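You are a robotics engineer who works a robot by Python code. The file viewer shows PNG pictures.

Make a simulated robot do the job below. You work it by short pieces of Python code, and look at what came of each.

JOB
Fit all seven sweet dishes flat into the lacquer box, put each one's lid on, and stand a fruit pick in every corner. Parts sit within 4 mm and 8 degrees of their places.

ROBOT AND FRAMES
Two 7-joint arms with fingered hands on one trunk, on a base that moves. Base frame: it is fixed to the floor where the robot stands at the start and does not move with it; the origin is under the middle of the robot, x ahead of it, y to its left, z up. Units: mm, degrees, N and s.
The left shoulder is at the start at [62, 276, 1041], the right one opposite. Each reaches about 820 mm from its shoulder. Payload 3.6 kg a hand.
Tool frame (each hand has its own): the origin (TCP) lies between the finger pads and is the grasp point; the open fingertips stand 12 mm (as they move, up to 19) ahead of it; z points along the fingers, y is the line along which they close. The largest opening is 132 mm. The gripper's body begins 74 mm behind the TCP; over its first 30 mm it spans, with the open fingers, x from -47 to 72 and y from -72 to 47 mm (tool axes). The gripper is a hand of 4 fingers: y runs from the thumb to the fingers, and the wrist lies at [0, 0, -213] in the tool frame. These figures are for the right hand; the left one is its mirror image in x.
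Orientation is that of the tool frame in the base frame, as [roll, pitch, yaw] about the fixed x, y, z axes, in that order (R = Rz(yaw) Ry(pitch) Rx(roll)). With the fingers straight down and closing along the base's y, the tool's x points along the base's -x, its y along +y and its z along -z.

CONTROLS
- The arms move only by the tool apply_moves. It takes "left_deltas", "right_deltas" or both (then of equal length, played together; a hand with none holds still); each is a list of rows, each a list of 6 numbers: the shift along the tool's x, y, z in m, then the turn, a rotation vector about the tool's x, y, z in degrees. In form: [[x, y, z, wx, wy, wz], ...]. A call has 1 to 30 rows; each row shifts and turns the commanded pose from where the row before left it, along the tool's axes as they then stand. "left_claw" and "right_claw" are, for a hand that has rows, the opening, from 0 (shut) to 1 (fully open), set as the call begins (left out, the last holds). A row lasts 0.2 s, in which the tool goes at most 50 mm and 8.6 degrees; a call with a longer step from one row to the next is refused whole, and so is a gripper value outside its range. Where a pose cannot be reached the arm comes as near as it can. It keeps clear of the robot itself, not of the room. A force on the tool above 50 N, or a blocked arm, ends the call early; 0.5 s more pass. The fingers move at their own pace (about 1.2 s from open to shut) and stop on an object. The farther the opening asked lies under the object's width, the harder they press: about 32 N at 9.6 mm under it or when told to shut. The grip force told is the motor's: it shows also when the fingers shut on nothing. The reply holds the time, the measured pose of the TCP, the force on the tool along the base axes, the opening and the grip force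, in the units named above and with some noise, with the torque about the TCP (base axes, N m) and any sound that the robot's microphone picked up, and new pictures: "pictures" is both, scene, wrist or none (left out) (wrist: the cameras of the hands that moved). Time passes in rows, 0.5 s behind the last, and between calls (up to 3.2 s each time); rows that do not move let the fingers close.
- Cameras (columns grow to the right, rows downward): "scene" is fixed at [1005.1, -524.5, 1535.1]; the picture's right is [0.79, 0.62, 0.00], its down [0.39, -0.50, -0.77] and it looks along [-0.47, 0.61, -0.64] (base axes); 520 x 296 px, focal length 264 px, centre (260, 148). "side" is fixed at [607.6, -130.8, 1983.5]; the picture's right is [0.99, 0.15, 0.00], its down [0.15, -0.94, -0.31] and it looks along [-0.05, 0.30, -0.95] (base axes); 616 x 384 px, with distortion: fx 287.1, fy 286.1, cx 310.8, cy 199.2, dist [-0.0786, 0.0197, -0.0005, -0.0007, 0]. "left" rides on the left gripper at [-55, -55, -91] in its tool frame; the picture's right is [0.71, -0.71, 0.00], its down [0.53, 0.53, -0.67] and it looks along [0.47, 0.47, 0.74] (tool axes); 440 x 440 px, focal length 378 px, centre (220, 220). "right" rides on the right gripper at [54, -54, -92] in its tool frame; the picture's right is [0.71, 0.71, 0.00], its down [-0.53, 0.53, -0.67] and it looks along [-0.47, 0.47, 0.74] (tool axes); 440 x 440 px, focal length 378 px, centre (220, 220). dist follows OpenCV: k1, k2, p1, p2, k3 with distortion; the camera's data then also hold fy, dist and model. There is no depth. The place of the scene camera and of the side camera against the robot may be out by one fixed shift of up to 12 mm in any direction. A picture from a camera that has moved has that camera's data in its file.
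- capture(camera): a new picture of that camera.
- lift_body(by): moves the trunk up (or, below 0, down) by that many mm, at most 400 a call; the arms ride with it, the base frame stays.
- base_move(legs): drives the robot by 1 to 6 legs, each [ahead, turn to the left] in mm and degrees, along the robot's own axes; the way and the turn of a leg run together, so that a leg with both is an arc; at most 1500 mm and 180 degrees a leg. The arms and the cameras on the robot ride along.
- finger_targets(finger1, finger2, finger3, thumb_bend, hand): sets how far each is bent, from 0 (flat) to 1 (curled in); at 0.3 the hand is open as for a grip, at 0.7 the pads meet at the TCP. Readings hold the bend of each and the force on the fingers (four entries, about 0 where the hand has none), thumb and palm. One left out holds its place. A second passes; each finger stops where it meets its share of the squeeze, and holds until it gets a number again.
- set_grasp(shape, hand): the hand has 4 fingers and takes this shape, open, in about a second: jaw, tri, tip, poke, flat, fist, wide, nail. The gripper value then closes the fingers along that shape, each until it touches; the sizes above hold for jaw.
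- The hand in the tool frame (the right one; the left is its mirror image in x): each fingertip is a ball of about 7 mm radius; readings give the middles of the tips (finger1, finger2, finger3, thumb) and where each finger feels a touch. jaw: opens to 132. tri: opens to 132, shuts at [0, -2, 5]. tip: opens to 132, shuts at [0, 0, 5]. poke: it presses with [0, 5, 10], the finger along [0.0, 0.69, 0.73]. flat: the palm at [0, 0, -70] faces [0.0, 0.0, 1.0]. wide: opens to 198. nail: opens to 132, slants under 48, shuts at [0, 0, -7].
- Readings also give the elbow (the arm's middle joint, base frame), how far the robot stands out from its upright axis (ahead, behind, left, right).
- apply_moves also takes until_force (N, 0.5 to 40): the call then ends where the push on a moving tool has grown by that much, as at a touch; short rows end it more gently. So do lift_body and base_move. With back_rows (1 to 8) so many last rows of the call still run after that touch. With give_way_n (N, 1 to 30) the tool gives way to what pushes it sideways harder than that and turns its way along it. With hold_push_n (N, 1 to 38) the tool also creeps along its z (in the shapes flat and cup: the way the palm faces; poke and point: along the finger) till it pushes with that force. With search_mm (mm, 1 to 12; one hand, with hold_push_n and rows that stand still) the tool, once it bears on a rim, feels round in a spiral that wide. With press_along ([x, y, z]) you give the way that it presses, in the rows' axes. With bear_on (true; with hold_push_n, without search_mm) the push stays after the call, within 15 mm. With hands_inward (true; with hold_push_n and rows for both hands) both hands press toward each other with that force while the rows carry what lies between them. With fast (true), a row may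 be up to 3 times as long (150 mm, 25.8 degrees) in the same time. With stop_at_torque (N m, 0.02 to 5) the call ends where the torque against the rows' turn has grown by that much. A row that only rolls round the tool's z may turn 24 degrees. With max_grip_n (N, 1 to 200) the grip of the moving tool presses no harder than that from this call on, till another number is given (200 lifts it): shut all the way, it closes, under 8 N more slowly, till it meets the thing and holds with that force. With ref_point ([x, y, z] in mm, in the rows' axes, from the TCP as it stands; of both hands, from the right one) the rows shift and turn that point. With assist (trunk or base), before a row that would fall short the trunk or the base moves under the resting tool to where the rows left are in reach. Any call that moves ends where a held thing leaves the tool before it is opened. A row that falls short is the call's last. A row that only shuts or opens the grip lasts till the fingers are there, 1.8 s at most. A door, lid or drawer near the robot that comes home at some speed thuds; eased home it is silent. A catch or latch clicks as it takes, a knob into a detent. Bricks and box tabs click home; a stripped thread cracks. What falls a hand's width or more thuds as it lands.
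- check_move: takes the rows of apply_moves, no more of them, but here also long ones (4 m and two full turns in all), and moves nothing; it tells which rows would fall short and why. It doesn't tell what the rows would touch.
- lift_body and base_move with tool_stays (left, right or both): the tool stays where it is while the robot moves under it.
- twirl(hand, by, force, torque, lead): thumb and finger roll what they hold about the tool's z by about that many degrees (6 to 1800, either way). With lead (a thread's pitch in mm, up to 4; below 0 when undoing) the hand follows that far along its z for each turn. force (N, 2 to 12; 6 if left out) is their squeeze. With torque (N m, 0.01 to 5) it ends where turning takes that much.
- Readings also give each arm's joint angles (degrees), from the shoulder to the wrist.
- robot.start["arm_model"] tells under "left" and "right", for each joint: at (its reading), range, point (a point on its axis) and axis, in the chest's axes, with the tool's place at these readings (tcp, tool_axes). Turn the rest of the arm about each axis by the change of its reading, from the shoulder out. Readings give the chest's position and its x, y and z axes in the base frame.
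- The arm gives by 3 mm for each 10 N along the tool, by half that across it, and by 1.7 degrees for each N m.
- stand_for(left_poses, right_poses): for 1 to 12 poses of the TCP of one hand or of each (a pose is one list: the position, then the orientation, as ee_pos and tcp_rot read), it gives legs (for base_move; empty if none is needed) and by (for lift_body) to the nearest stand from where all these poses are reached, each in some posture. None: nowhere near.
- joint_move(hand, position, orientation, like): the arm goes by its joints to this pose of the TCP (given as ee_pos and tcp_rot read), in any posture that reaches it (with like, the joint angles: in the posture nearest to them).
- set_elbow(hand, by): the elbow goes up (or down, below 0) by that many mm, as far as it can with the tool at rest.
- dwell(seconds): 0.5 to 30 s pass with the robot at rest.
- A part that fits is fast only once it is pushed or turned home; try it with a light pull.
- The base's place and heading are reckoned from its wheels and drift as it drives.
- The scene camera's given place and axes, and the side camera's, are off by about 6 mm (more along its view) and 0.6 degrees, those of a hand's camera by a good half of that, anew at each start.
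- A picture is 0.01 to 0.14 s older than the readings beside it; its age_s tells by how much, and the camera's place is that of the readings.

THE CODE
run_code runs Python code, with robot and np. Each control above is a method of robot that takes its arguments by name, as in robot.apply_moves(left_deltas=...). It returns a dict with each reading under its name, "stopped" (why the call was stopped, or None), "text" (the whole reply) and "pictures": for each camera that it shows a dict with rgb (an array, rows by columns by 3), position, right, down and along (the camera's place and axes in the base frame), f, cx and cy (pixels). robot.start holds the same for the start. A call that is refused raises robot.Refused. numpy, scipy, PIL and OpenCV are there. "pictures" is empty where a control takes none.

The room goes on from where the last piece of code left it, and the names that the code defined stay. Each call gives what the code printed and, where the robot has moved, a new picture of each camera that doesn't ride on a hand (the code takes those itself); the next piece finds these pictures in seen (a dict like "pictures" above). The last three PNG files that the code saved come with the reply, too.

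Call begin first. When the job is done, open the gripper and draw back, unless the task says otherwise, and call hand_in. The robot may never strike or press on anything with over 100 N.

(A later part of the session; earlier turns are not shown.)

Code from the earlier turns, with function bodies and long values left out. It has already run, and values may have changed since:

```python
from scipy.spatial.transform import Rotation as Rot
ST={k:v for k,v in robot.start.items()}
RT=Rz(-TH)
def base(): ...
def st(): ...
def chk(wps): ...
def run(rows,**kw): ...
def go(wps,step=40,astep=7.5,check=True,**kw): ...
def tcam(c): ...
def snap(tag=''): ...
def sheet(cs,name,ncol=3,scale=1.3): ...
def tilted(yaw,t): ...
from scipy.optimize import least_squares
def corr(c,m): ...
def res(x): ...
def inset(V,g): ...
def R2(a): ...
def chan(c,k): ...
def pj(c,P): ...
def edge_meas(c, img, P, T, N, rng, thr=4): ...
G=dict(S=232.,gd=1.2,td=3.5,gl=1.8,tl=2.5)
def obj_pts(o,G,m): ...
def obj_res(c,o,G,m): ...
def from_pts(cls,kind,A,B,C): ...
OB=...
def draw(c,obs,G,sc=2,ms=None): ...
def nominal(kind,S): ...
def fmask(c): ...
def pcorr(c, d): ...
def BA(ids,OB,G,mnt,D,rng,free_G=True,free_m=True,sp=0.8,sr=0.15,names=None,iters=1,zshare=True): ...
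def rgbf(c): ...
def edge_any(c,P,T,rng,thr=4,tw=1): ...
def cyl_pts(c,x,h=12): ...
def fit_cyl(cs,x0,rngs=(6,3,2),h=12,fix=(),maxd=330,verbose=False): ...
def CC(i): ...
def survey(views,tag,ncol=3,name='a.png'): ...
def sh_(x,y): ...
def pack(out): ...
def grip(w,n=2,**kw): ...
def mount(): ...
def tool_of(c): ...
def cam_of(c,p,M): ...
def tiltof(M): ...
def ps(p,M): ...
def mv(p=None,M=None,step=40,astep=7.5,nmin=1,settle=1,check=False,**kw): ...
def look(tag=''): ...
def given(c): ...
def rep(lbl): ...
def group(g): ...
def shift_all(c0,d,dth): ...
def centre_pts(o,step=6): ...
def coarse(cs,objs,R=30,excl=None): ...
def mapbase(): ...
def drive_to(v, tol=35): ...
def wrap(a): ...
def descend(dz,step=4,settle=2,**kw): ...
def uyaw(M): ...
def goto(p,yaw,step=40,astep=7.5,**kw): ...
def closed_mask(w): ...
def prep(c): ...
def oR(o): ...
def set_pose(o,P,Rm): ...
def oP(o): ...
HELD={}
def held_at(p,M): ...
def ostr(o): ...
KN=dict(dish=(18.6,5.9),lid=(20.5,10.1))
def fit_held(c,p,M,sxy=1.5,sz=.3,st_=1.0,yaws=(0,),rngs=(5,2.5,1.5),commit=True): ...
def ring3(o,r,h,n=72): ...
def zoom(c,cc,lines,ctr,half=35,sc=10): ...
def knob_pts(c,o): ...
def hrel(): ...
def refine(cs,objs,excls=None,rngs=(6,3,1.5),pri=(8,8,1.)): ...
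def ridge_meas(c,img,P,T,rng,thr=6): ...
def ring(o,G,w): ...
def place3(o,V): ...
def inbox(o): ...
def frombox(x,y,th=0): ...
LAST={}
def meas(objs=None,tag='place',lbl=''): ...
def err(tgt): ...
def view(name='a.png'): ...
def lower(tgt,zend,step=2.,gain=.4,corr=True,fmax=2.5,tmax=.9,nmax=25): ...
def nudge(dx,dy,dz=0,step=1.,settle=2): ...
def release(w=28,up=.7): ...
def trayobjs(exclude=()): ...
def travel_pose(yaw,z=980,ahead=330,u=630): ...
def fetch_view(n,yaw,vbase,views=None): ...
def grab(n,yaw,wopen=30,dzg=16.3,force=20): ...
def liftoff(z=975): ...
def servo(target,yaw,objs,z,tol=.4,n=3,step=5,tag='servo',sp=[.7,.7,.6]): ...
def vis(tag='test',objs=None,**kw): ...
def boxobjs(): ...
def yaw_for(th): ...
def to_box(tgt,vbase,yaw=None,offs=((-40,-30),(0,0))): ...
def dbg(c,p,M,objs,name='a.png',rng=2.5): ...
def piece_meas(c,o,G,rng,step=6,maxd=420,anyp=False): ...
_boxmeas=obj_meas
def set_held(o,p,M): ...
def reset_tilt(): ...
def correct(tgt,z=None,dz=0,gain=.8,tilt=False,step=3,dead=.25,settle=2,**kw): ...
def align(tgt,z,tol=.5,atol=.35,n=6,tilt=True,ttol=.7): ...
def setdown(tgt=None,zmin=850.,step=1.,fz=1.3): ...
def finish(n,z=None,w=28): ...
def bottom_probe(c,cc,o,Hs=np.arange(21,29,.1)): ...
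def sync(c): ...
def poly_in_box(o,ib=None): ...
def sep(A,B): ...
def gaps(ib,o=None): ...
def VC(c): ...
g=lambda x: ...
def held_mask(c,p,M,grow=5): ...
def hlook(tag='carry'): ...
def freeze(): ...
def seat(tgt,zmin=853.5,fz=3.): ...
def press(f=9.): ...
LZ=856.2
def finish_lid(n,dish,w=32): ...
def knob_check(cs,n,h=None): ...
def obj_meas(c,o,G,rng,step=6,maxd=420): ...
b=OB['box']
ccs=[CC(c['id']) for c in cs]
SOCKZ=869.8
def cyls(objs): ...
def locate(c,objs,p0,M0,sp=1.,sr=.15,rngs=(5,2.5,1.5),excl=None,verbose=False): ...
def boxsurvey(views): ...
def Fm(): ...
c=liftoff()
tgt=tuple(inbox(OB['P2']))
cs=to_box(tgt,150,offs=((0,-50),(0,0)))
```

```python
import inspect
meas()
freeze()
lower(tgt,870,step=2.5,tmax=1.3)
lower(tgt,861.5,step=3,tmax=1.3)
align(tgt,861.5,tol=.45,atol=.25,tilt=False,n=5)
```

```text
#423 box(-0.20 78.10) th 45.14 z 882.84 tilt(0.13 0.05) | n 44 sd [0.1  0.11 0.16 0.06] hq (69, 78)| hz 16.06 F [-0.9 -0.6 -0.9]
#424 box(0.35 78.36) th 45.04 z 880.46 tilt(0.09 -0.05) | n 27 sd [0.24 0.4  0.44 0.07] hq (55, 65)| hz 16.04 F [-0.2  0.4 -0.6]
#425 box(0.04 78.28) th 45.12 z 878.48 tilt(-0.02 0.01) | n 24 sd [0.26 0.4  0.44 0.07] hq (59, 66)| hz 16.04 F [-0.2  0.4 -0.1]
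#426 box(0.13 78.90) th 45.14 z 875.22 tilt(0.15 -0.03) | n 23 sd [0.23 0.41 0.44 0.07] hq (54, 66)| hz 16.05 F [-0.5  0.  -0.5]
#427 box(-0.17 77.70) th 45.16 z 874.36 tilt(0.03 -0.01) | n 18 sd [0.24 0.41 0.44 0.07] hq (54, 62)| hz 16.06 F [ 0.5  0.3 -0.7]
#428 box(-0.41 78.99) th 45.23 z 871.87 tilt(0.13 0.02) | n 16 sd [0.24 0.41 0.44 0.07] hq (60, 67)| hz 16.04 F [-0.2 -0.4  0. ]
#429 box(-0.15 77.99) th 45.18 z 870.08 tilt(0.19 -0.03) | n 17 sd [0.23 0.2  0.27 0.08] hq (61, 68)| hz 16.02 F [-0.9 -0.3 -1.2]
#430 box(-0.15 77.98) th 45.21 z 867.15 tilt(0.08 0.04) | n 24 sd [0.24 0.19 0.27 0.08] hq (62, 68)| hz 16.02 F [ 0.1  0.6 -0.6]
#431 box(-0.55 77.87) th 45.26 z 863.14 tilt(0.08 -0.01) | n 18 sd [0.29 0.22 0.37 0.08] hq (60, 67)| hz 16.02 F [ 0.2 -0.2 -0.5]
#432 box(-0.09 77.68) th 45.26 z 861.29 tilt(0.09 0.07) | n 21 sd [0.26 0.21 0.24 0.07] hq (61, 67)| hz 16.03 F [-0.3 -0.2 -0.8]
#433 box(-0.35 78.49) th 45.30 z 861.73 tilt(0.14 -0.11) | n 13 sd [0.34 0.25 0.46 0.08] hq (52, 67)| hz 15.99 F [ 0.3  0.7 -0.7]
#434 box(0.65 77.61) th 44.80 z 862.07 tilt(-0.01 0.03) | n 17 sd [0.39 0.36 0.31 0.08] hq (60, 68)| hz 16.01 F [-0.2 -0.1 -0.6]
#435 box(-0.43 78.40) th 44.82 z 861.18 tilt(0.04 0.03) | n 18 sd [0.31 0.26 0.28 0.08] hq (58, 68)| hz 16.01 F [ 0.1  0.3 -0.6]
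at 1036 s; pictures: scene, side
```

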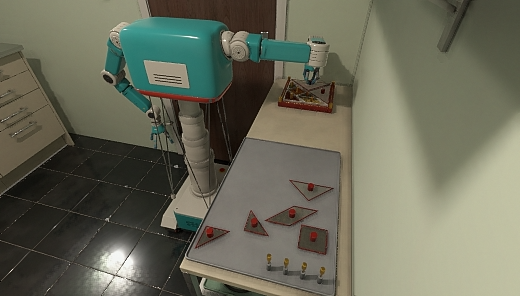

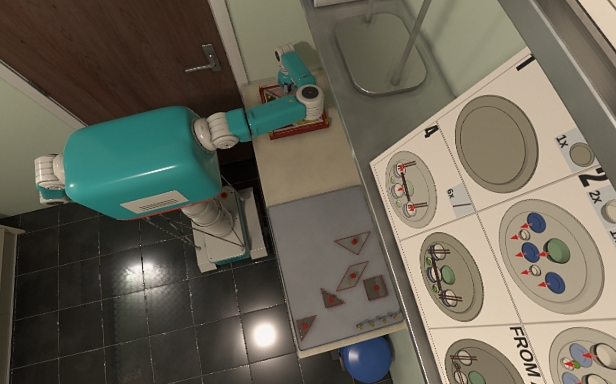

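```python
print(tgt)
seat(tgt)
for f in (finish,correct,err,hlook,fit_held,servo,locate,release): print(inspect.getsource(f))
c=LAST['c'];sheet([c['rgb'],draw(cam_of(c,*c['vis']),LAST['objs']+[LAST['oh']],G)],'a.png',2,1.5)
```

```text
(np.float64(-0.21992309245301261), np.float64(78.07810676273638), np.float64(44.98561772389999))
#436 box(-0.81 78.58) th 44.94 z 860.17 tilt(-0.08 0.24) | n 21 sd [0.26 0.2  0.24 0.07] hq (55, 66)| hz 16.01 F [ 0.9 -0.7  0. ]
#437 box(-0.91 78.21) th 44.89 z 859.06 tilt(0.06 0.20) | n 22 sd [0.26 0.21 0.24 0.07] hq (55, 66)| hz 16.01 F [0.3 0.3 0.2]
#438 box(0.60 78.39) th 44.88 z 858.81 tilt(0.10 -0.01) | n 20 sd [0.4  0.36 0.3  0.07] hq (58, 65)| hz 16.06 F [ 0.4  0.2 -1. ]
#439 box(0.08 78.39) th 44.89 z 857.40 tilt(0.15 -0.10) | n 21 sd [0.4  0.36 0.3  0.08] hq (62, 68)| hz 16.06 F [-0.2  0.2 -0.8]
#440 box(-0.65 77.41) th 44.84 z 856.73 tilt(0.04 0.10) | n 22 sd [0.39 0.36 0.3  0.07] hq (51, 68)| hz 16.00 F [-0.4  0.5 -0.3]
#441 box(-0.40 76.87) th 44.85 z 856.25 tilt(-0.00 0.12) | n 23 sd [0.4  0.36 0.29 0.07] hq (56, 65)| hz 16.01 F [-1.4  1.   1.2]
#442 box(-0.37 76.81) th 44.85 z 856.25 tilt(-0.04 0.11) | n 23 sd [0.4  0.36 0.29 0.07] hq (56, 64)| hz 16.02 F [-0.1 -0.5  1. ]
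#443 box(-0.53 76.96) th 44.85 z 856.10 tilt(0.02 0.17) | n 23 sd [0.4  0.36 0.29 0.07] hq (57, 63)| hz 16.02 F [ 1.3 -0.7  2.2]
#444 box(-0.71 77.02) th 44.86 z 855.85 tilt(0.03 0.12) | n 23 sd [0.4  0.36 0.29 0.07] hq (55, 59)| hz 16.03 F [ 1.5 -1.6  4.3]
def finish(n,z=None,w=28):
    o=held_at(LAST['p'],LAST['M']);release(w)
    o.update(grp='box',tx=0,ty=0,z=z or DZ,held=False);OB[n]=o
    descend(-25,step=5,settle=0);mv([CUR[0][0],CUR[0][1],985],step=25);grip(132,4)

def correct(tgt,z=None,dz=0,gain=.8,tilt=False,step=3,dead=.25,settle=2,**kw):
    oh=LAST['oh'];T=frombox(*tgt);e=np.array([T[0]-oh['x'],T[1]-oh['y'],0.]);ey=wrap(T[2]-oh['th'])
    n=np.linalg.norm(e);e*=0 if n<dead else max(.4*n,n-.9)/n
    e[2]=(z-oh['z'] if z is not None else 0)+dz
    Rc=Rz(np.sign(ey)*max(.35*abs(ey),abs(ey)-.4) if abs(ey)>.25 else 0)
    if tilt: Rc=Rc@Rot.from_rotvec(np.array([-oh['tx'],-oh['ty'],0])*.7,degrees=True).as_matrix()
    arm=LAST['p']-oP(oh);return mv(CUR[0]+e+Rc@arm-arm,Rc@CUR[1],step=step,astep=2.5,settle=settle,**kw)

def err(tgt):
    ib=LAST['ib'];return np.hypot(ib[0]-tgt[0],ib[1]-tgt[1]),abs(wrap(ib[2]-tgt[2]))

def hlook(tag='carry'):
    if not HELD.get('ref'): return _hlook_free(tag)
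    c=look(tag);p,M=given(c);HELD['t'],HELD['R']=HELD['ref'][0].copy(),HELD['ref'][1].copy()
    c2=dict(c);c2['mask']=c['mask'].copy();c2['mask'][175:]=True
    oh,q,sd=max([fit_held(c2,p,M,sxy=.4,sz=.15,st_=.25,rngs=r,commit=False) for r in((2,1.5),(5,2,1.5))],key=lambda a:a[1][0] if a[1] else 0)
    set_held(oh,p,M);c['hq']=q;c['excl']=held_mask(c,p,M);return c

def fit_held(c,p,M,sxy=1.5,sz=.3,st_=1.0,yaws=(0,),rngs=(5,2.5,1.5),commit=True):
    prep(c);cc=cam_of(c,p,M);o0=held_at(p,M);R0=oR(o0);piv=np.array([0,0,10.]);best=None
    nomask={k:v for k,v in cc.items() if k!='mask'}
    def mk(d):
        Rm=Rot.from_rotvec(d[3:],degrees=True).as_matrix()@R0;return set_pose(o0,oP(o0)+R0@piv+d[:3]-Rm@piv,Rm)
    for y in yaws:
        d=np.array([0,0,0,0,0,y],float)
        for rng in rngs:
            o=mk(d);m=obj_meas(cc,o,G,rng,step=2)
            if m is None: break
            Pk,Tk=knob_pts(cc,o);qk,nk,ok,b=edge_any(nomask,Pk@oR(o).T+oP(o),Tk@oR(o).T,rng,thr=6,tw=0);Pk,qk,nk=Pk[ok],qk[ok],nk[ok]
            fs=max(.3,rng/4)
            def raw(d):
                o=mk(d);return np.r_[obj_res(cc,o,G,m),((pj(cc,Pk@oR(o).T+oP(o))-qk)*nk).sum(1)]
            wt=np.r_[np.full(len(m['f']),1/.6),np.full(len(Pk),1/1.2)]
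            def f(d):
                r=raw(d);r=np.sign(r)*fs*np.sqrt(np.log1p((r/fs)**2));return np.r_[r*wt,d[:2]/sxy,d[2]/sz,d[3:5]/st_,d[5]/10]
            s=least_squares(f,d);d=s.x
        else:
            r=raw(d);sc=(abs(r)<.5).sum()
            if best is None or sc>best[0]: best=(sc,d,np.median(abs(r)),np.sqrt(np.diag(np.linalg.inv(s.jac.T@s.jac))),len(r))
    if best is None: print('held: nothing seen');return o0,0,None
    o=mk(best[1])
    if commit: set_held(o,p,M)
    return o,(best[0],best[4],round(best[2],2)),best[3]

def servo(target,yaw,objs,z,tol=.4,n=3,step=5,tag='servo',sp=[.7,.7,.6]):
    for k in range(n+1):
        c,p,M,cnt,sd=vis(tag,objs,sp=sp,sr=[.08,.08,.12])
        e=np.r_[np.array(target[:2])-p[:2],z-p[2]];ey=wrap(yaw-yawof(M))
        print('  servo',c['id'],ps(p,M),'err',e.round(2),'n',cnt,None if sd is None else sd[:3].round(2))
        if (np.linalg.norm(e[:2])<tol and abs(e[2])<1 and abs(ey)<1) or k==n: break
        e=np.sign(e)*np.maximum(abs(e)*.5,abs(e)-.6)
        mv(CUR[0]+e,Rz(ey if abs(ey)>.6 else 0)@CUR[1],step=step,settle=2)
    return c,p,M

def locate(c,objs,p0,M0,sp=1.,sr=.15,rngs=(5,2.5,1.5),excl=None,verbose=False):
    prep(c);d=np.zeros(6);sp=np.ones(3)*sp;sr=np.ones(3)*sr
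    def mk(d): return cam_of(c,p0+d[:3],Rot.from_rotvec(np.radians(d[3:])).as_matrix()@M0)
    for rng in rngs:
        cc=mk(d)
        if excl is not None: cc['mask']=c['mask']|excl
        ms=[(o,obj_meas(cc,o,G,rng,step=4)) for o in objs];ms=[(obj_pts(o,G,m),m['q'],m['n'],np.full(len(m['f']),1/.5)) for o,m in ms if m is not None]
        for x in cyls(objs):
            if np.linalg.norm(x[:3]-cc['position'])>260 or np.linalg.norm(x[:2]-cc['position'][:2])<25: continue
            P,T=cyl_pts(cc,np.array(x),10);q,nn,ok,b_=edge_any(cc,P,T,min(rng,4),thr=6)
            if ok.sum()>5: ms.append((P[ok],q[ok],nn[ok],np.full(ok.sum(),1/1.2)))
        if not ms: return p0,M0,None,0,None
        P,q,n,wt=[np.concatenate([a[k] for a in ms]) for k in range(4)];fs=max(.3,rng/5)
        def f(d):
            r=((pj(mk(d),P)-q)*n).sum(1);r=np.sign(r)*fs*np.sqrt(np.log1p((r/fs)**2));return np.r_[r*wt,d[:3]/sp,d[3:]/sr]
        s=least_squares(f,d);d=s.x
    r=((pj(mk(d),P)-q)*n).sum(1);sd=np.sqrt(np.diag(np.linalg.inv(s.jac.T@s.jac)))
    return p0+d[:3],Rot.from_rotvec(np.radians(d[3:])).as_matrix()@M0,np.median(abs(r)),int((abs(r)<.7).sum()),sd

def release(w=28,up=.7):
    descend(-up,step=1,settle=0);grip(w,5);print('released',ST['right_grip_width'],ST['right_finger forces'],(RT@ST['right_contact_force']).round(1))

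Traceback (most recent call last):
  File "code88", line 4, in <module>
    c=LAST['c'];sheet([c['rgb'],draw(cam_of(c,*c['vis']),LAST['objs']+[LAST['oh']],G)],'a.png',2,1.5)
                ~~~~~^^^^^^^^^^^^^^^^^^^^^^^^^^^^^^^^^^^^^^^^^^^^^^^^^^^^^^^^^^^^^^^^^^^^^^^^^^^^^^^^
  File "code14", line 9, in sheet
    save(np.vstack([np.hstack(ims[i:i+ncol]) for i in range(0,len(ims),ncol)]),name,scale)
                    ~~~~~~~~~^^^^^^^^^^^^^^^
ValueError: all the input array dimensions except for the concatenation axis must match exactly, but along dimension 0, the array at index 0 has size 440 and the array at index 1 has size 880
at 1048 s; pictures: scene, side
```

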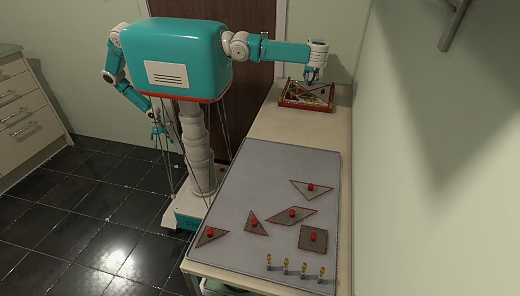

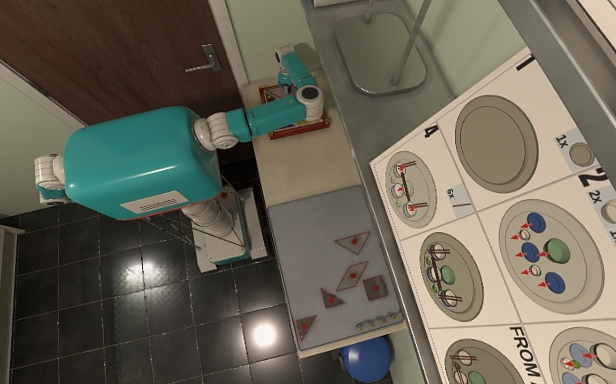

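```python
press()
finish_lid('Lb','P2')
print(inbox(OB['Lb']),inbox(OB['P2']))
d=OB['P2'];OB['Lb'].update(x=d['x'],y=d['y'],th=OB['Lb']['th']+wrap(d['th']-OB['Lb']['th']))
cs=boxsurvey([(0,0,61),(10,0,0),(20,-30,-60)]);sync(cs[-1])
```

```text
pressed #445 box(-1.14 77.13) th 44.77 z 855.15 tilt(0.30 -0.09) | n 24 sd [0.39 0.37 0.29 0.07] hq (56, 58)| hz 16.02 F [ 1.7 -0.1 10.1]
eased #446 box(-1.03 77.17) th 44.81 z 855.49 tilt(0.21 -0.02) | n 23 sd [0.39 0.37 0.29 0.07] hq (55, 60)| hz 16.01 F [2.  0.3 5.7]
released 30.9 [0.1, 0.1, 0.0, 0.0, 0.0, 0.1] [ 0.5  0.2 -0.6]
[-1.03005108 77.16699841 44.80728648] [-0.21992309 78.07810676 44.98561772]
refine [-0.07 -0.69 -0.04] sd [0.33 0.33 0.04] pts [(437, 444), (367, 368), (377, 378)] max corr [0.66 0.65 0.58 0.05 0.08 0.06]
La knob off [0.11 0.29] base z 856.07 views 3
Lb knob off [ 0.11 -0.04] base z 856.56 views 2
Dm knob off [0. 0.] base z 853.30 views 0
Ds1 knob off [ 0.14 -0.17] base z 854.26 views 1
Dp knob off [ 1.91 -1.31] base z 849.38 views 1
Dq knob off [0.15 0.34] base z 852.85 views 1
Ds2 knob off [ 0.37 -0.2 ] base z 856.22 views 1
at 1070 s; pictures: scene, side, a.png
```

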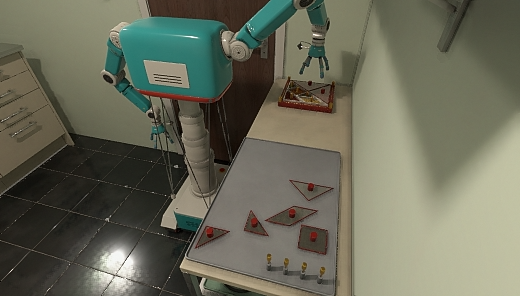

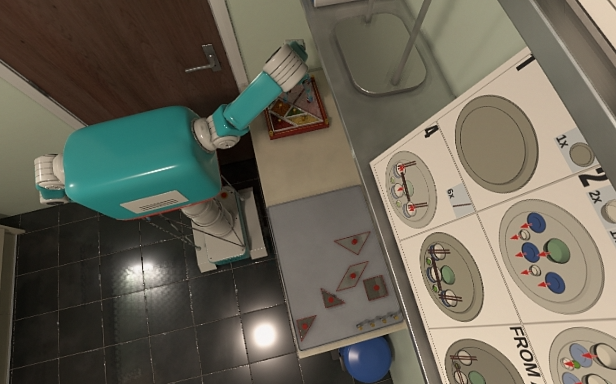

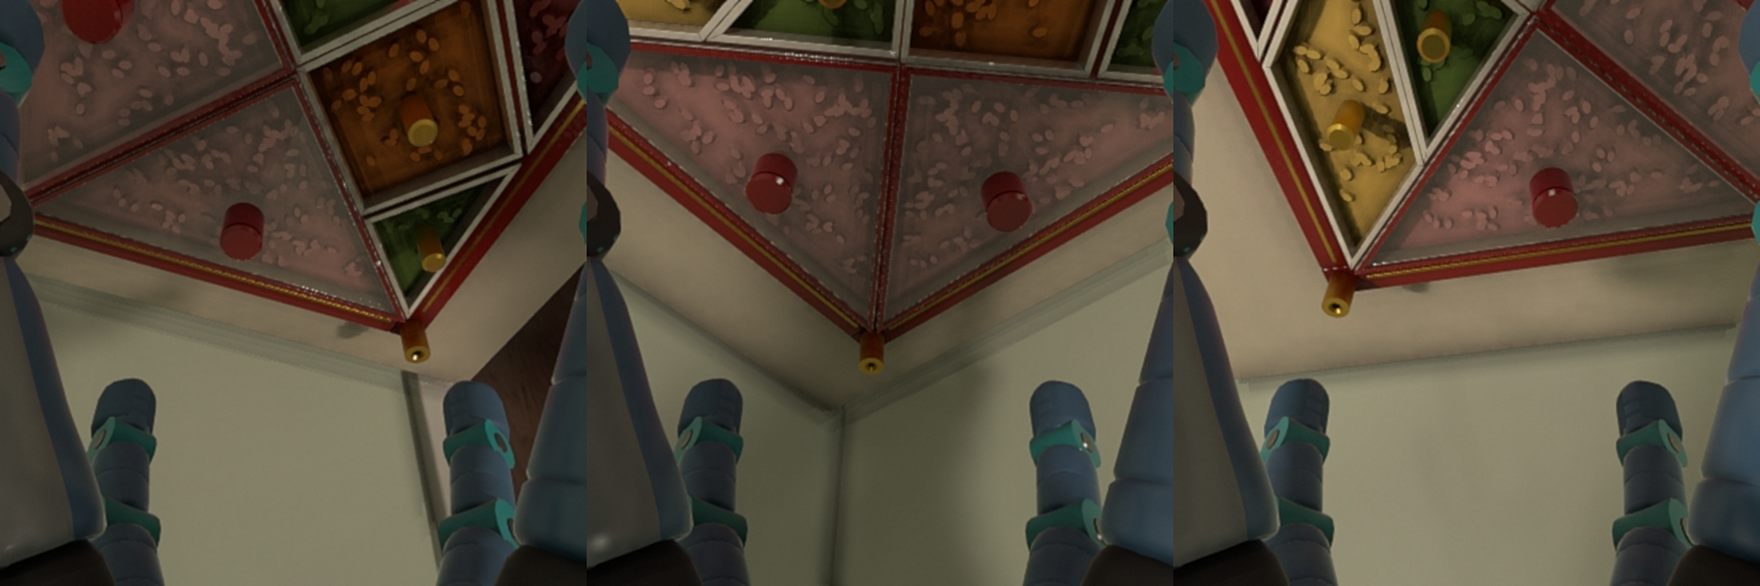

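```python
for n,o in OB.items(): print(n,o['cls'],o['grp'],round(o['x'],1),round(o['y'],1),round(o['z'],1),round(o['th'],1))
print(base(),mapbase())
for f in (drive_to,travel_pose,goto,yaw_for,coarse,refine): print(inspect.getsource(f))
cs=fetch_view('Ls2',30,-790,views=(60,0));sync(cs[-1])
print(ostr(OB['Ls2']),base(),mapbase())
sheet([draw(VC(c),trayobjs(),G) for c in cs],'a.png',2,1)
```

```text
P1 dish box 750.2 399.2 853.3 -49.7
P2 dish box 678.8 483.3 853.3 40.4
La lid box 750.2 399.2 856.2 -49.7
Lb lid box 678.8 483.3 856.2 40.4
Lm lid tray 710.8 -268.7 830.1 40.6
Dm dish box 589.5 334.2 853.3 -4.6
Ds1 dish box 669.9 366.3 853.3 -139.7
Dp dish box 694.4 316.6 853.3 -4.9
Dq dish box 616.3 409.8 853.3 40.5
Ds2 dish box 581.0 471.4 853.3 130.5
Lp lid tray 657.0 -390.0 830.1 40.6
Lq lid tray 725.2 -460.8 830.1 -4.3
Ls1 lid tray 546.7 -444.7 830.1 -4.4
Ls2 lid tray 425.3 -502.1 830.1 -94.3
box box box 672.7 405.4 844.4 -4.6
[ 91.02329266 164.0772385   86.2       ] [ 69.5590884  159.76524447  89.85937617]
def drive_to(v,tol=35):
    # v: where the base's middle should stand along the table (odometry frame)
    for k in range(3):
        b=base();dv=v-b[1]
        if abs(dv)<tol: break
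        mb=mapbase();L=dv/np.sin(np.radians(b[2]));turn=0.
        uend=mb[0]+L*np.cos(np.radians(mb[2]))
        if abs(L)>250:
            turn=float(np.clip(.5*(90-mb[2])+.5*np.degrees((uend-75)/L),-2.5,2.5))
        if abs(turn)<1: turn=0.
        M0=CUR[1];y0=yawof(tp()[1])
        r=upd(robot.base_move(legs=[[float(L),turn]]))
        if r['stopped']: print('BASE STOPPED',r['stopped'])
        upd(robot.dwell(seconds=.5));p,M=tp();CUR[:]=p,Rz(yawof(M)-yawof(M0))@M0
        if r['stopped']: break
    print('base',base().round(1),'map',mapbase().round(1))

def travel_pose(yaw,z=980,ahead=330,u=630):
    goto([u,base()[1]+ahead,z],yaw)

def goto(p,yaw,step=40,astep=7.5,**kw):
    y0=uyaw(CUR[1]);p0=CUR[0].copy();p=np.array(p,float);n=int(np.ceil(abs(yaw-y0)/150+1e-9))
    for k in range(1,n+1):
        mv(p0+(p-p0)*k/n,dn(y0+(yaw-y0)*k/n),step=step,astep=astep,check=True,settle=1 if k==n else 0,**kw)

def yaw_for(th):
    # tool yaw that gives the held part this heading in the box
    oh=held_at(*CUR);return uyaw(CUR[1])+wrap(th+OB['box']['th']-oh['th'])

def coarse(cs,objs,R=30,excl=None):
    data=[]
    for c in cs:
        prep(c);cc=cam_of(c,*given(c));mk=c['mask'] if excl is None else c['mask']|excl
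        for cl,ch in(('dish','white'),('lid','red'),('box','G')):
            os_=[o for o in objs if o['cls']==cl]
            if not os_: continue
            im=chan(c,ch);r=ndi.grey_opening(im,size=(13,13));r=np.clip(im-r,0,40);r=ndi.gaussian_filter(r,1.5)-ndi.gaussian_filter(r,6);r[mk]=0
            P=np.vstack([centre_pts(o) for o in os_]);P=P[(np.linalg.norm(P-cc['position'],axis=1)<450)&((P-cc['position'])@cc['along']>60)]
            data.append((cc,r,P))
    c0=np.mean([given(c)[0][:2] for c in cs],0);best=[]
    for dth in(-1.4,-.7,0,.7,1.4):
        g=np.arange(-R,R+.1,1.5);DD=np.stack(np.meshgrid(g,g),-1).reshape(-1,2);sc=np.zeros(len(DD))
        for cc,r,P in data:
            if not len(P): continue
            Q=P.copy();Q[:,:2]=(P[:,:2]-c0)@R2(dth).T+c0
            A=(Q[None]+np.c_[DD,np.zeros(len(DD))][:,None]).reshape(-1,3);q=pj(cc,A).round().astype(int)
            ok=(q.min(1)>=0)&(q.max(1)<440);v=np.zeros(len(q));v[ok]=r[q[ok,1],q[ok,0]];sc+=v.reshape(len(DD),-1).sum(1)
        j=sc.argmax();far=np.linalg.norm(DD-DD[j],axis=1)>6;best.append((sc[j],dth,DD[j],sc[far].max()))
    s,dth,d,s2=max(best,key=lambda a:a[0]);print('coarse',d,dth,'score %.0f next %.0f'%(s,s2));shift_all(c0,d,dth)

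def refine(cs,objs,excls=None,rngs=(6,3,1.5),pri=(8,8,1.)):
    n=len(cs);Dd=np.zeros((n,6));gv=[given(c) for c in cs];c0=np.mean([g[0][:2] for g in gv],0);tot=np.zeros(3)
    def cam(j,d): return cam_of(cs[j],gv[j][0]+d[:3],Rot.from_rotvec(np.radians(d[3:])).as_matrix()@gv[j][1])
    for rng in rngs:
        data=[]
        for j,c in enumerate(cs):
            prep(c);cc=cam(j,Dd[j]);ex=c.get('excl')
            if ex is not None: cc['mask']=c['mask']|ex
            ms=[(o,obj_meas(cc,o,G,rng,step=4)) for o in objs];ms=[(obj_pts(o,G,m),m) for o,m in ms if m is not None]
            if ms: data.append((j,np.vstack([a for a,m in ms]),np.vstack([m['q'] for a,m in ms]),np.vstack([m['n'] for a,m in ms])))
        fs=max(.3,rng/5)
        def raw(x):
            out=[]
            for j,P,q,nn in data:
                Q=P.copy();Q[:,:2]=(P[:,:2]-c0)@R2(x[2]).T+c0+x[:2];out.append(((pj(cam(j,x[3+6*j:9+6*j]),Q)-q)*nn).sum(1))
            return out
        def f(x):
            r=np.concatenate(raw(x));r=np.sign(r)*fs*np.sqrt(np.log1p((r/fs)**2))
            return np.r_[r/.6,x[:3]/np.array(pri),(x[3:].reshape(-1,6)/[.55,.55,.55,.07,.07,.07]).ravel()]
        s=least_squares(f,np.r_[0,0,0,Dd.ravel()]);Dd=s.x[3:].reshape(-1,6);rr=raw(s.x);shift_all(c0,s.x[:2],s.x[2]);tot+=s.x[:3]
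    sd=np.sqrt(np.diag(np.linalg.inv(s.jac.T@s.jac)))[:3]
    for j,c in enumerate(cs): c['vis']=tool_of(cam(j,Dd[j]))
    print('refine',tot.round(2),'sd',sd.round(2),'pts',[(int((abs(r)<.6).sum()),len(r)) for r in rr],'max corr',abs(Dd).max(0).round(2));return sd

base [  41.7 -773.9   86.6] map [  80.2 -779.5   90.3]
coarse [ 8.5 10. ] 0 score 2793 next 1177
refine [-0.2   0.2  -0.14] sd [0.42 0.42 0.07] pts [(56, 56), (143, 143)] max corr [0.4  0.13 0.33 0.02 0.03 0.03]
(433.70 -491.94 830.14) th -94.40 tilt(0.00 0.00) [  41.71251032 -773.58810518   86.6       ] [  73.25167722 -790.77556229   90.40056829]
at 1083 s; pictures: scene, side, a.png
```

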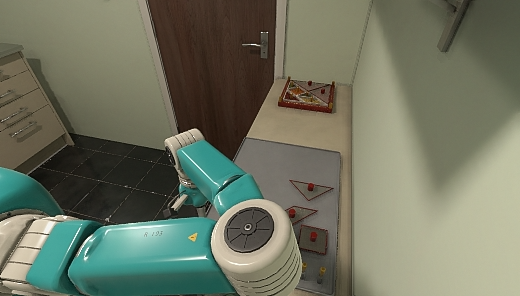

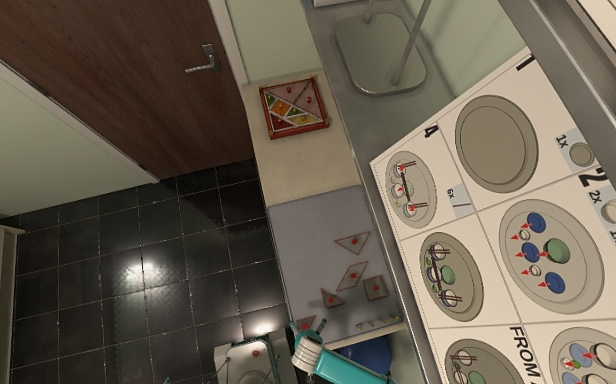

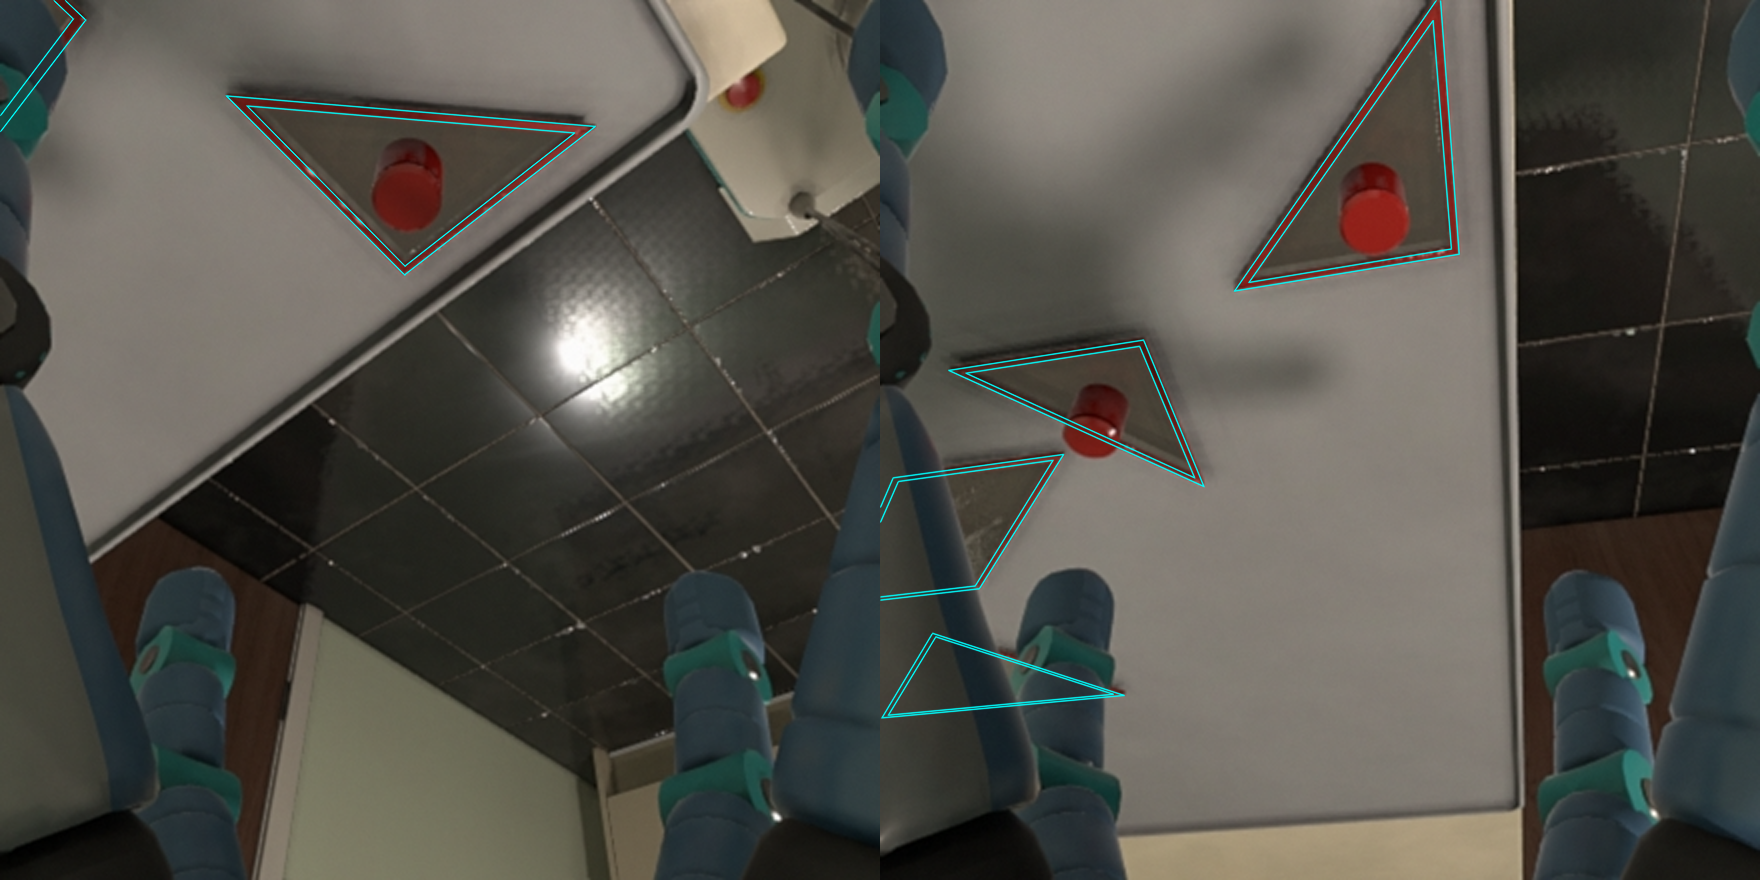

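```python
c1,p,M=grab('Ls2',29,wopen=38,dzg=16.3,force=16)
c=liftoff();sync(c)
sheet([draw(cam_of(c1,p,M),[held_at(p,M)],G),draw(cam_of(c,*given(c)),[held_at(*given(c))],G)],'a.png',2,1)
```

```text
servo 452 [ 433.75 -491.84  873.79] yaw 28.96 tilt [0.04 0.03] err [-0.06 -0.09  0.65] n 36 [0.09 0.12 0.2 ]
  servo 453 [ 434.21 -491.54  846.08] yaw 29.06 tilt [0.07 0.01] err [-1.18  0.38  0.36] n 28 [0.09 0.17 0.58]
  servo 454 [ 434.52 -491.29  848.1 ] yaw 29.12 tilt [0.01 0.03] err [-1.49  0.13 -1.66] n 29 [0.07 0.12 0.28]
  servo 455 [ 432.65 -491.15  847.4 ] yaw 29.07 tilt [ 0.09 -0.08] err [ 0.38 -0.01 -0.96] n 28 [0.07 0.12 0.29]
t 1092.5 p [ 434.  -491.8  847.1] yaw 28.7 tilt [-0.  -0.1] F [ 0.5 -0.2 -0.1] w 37.5 g 0.0 q [ 20  81 -34 131  74 -83  20] elb [ 628. -697. 1107.] stop None
grip 17.2 [14.0, 14.3, 14.0, 0.1, 14.2, 0.0] [[14.1, 0.0, 3.8], [0.2, 14.3, 5.0], [-14.2, -0.6, 3.6], [0.4, -14.2, 5.5]]
(433.00 -490.85 831.37) th -96.35 tilt(0.04 -0.18) (np.int64(48), 61, np.float64(0.06)) (0.42 0.09 -16.03) th -125.42 tilt(-0.09 -0.06)
lifted (0.39 0.01 -15.87) th -125.39 tilt(-0.29 0.09) (np.int64(50), 62, np.float64(0.07)) [ 0.2  0.5 -0.9]
up (0.33 -0.08 -15.71) th -125.40 tilt(-0.48 0.30) (np.int64(54), 62, np.float64(0.08)) [-0.2  0.6  0.1]
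at 1100 s; pictures: scene, side, a.png
```

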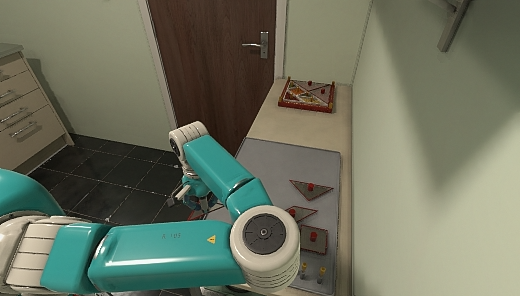

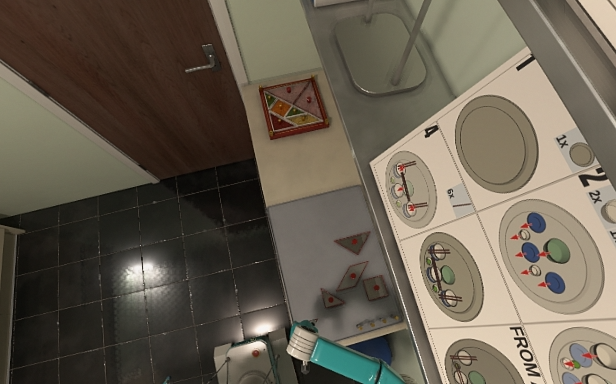

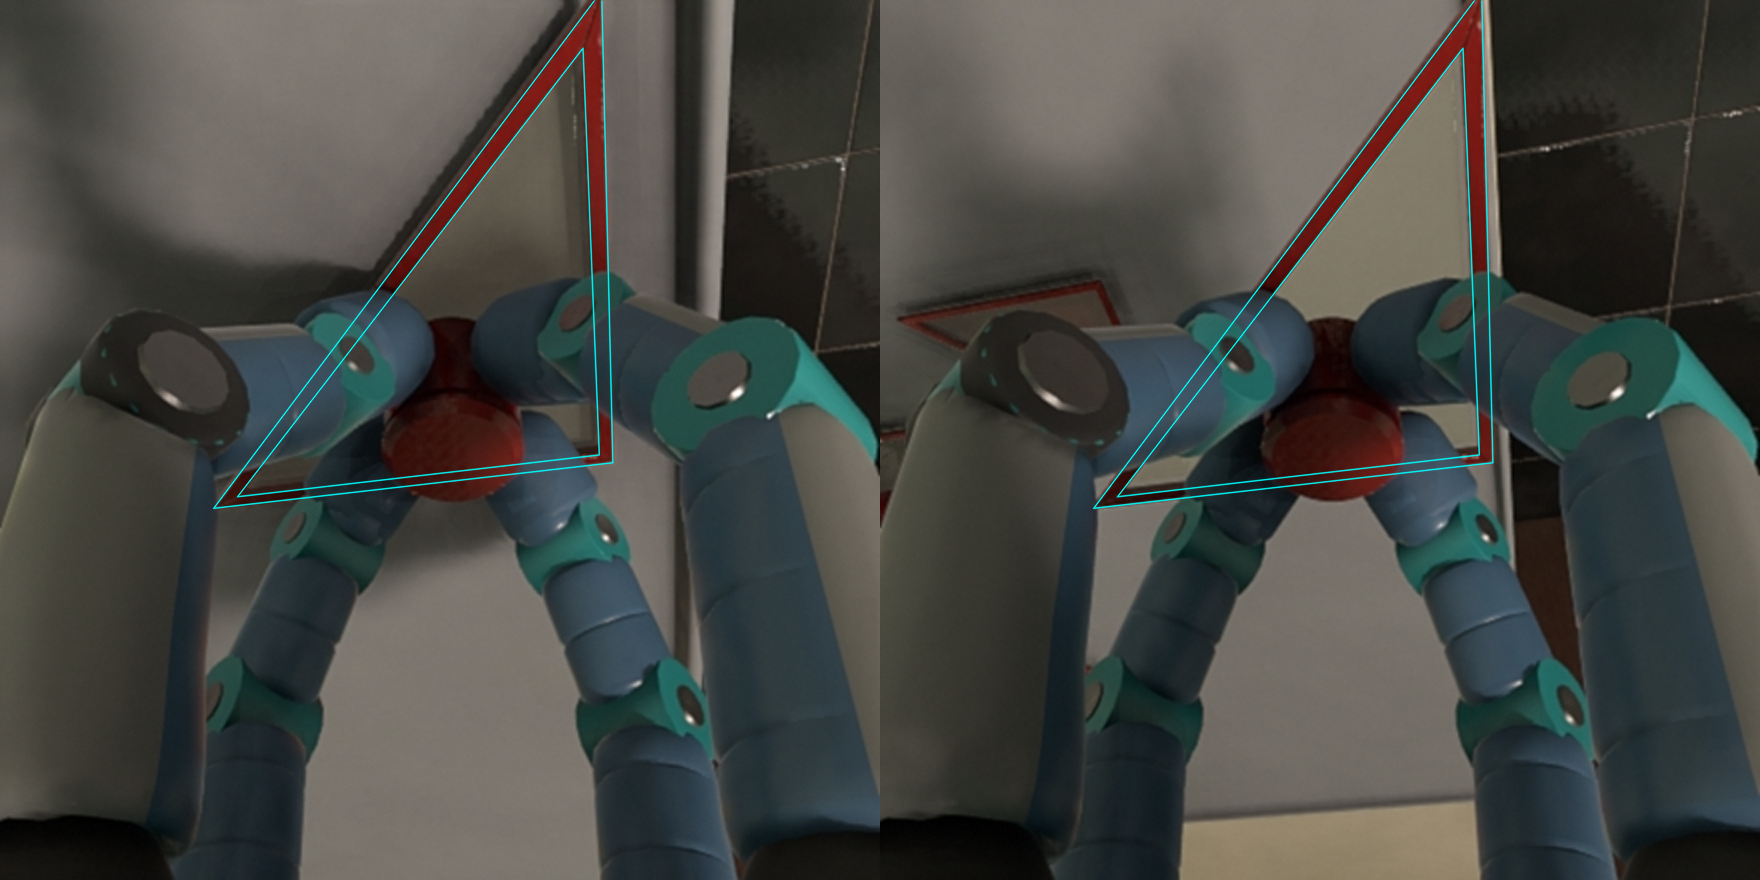

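```python
tgt=tuple(inbox(OB['Ds1']));print(tgt)
cs=to_box(tgt,60,offs=((30,30),(0,0)));sync(cs[-1])
meas()
```

```text
(np.float64(0.235271236604764), np.float64(-39.215211586031465), np.float64(-135.172424865176))
turned (0.33 -0.16 -15.72) th -125.45 tilt(-0.85 0.44) (np.int64(58), 63, np.float64(0.1))
t 1104.4 p [ 629.9 -452.8  975.1] yaw -14.5 tilt [0.1 0.1] F [-0.7  0.5 -0.8] w 17.1 g 15.8 q [ 16 105 -22 100 104 -80  20] elb [ 626. -743. 1232.] stop None
base [84.6 25.4 87.7] map [63.1  9.3 91.5]
OFF [681.18 378.53 940.5 ] yaw -14.30 tilt [0.34 0.12] wanted [680.36 375.91 945.  ] yaw -14.49 tilt [0. 0.]
(0.36 -0.16 -15.72) th -125.47 tilt(-1.15 0.72) (np.int64(50), 61, np.float64(0.09))
coarse [ 9.  -4.5] -0.7 score 3008 next 1503
refine [-0.08 -0.26  0.37] sd [0.4  0.39 0.06] pts [(152, 160), (158, 158)] max corr [0.04 0.29 0.59 0.02 0.04 0.04]
t 1111.9 p [681.2 378.5 940.5] yaw -14.3 tilt [0.3 0.1] F [-0.1  0.2  0. ] w 17.1 g 15.9 q [ 22  94 -24  93  94 -85  20] elb [ 680.   85. 1177.] stop None
#462 box(-7.96 -33.08) th -134.65 z 925.74 tilt(-0.76 1.19) | n 188 sd [0.09 0.09 0.12 0.04] hq (51, 61)| hz 15.74 F [-0.1  0.2  0. ]
at 1112 s; pictures: scene, side, b.png
```

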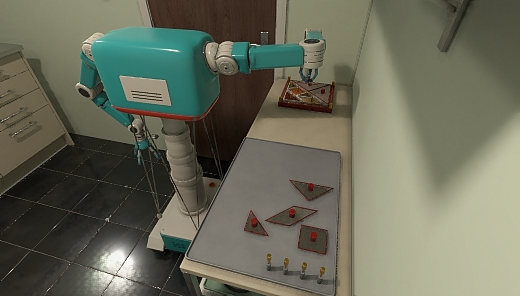

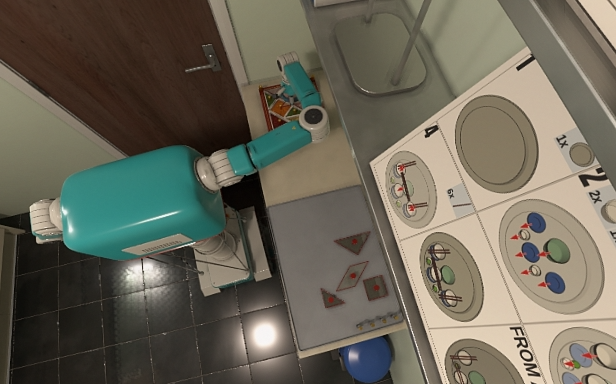

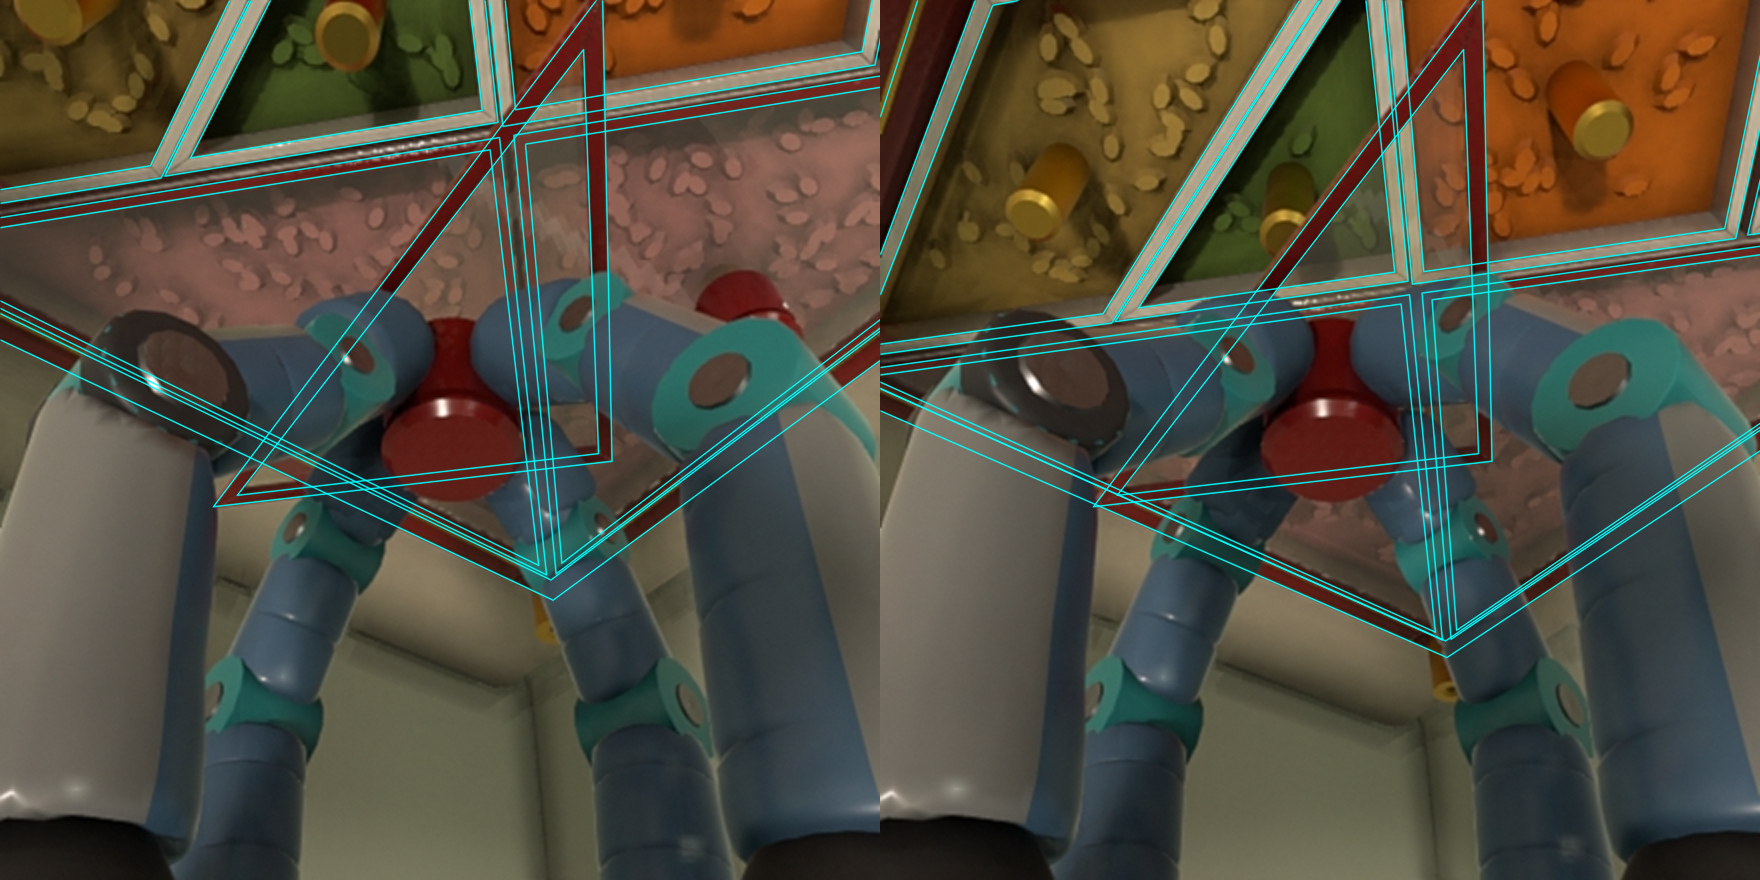

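```python
c=LAST['c'];p,M=c['vis']
for st_,sz in((1,.3),(3,1),(10,3)):
    oh,q,sd=fit_held(c,p,M,sxy=1.5,sz=sz,st_=st_,commit=False,rngs=(5,2.5,1.5,1.5));print(ostr(oh),q,sd.round(2))
im=draw(cam_of(c,p,M),[held_at(p,M)],G)
from PIL import Image
a=np.array(Image.fromarray(c['rgb']).resize((880,880),Image.BICUBIC))
sheet([np.clip(a[350:600,150:700]*1.8,0,255).astype(np.uint8),np.clip(im[350:600,150:700]*1.8,0,255).astype(np.uint8)],'a.png',1,2.5)
```

```text
(681.58 378.14 925.73) th -139.68 tilt(-0.87 1.23) (np.int64(50), 61, np.float64(0.09)) [0.09 0.1  0.2  0.69 0.38 0.14]
(681.57 378.13 925.73) th -139.67 tilt(-0.98 1.27) (np.int64(51), 61, np.float64(0.09)) [0.1  0.13 0.27 0.93 0.48 0.16]
(681.56 378.13 925.74) th -139.67 tilt(-1.01 1.28) (np.int64(51), 61, np.float64(0.1)) [0.11 0.13 0.29 0.99 0.5  0.17]
at 1112 s; pictures: a.png
```

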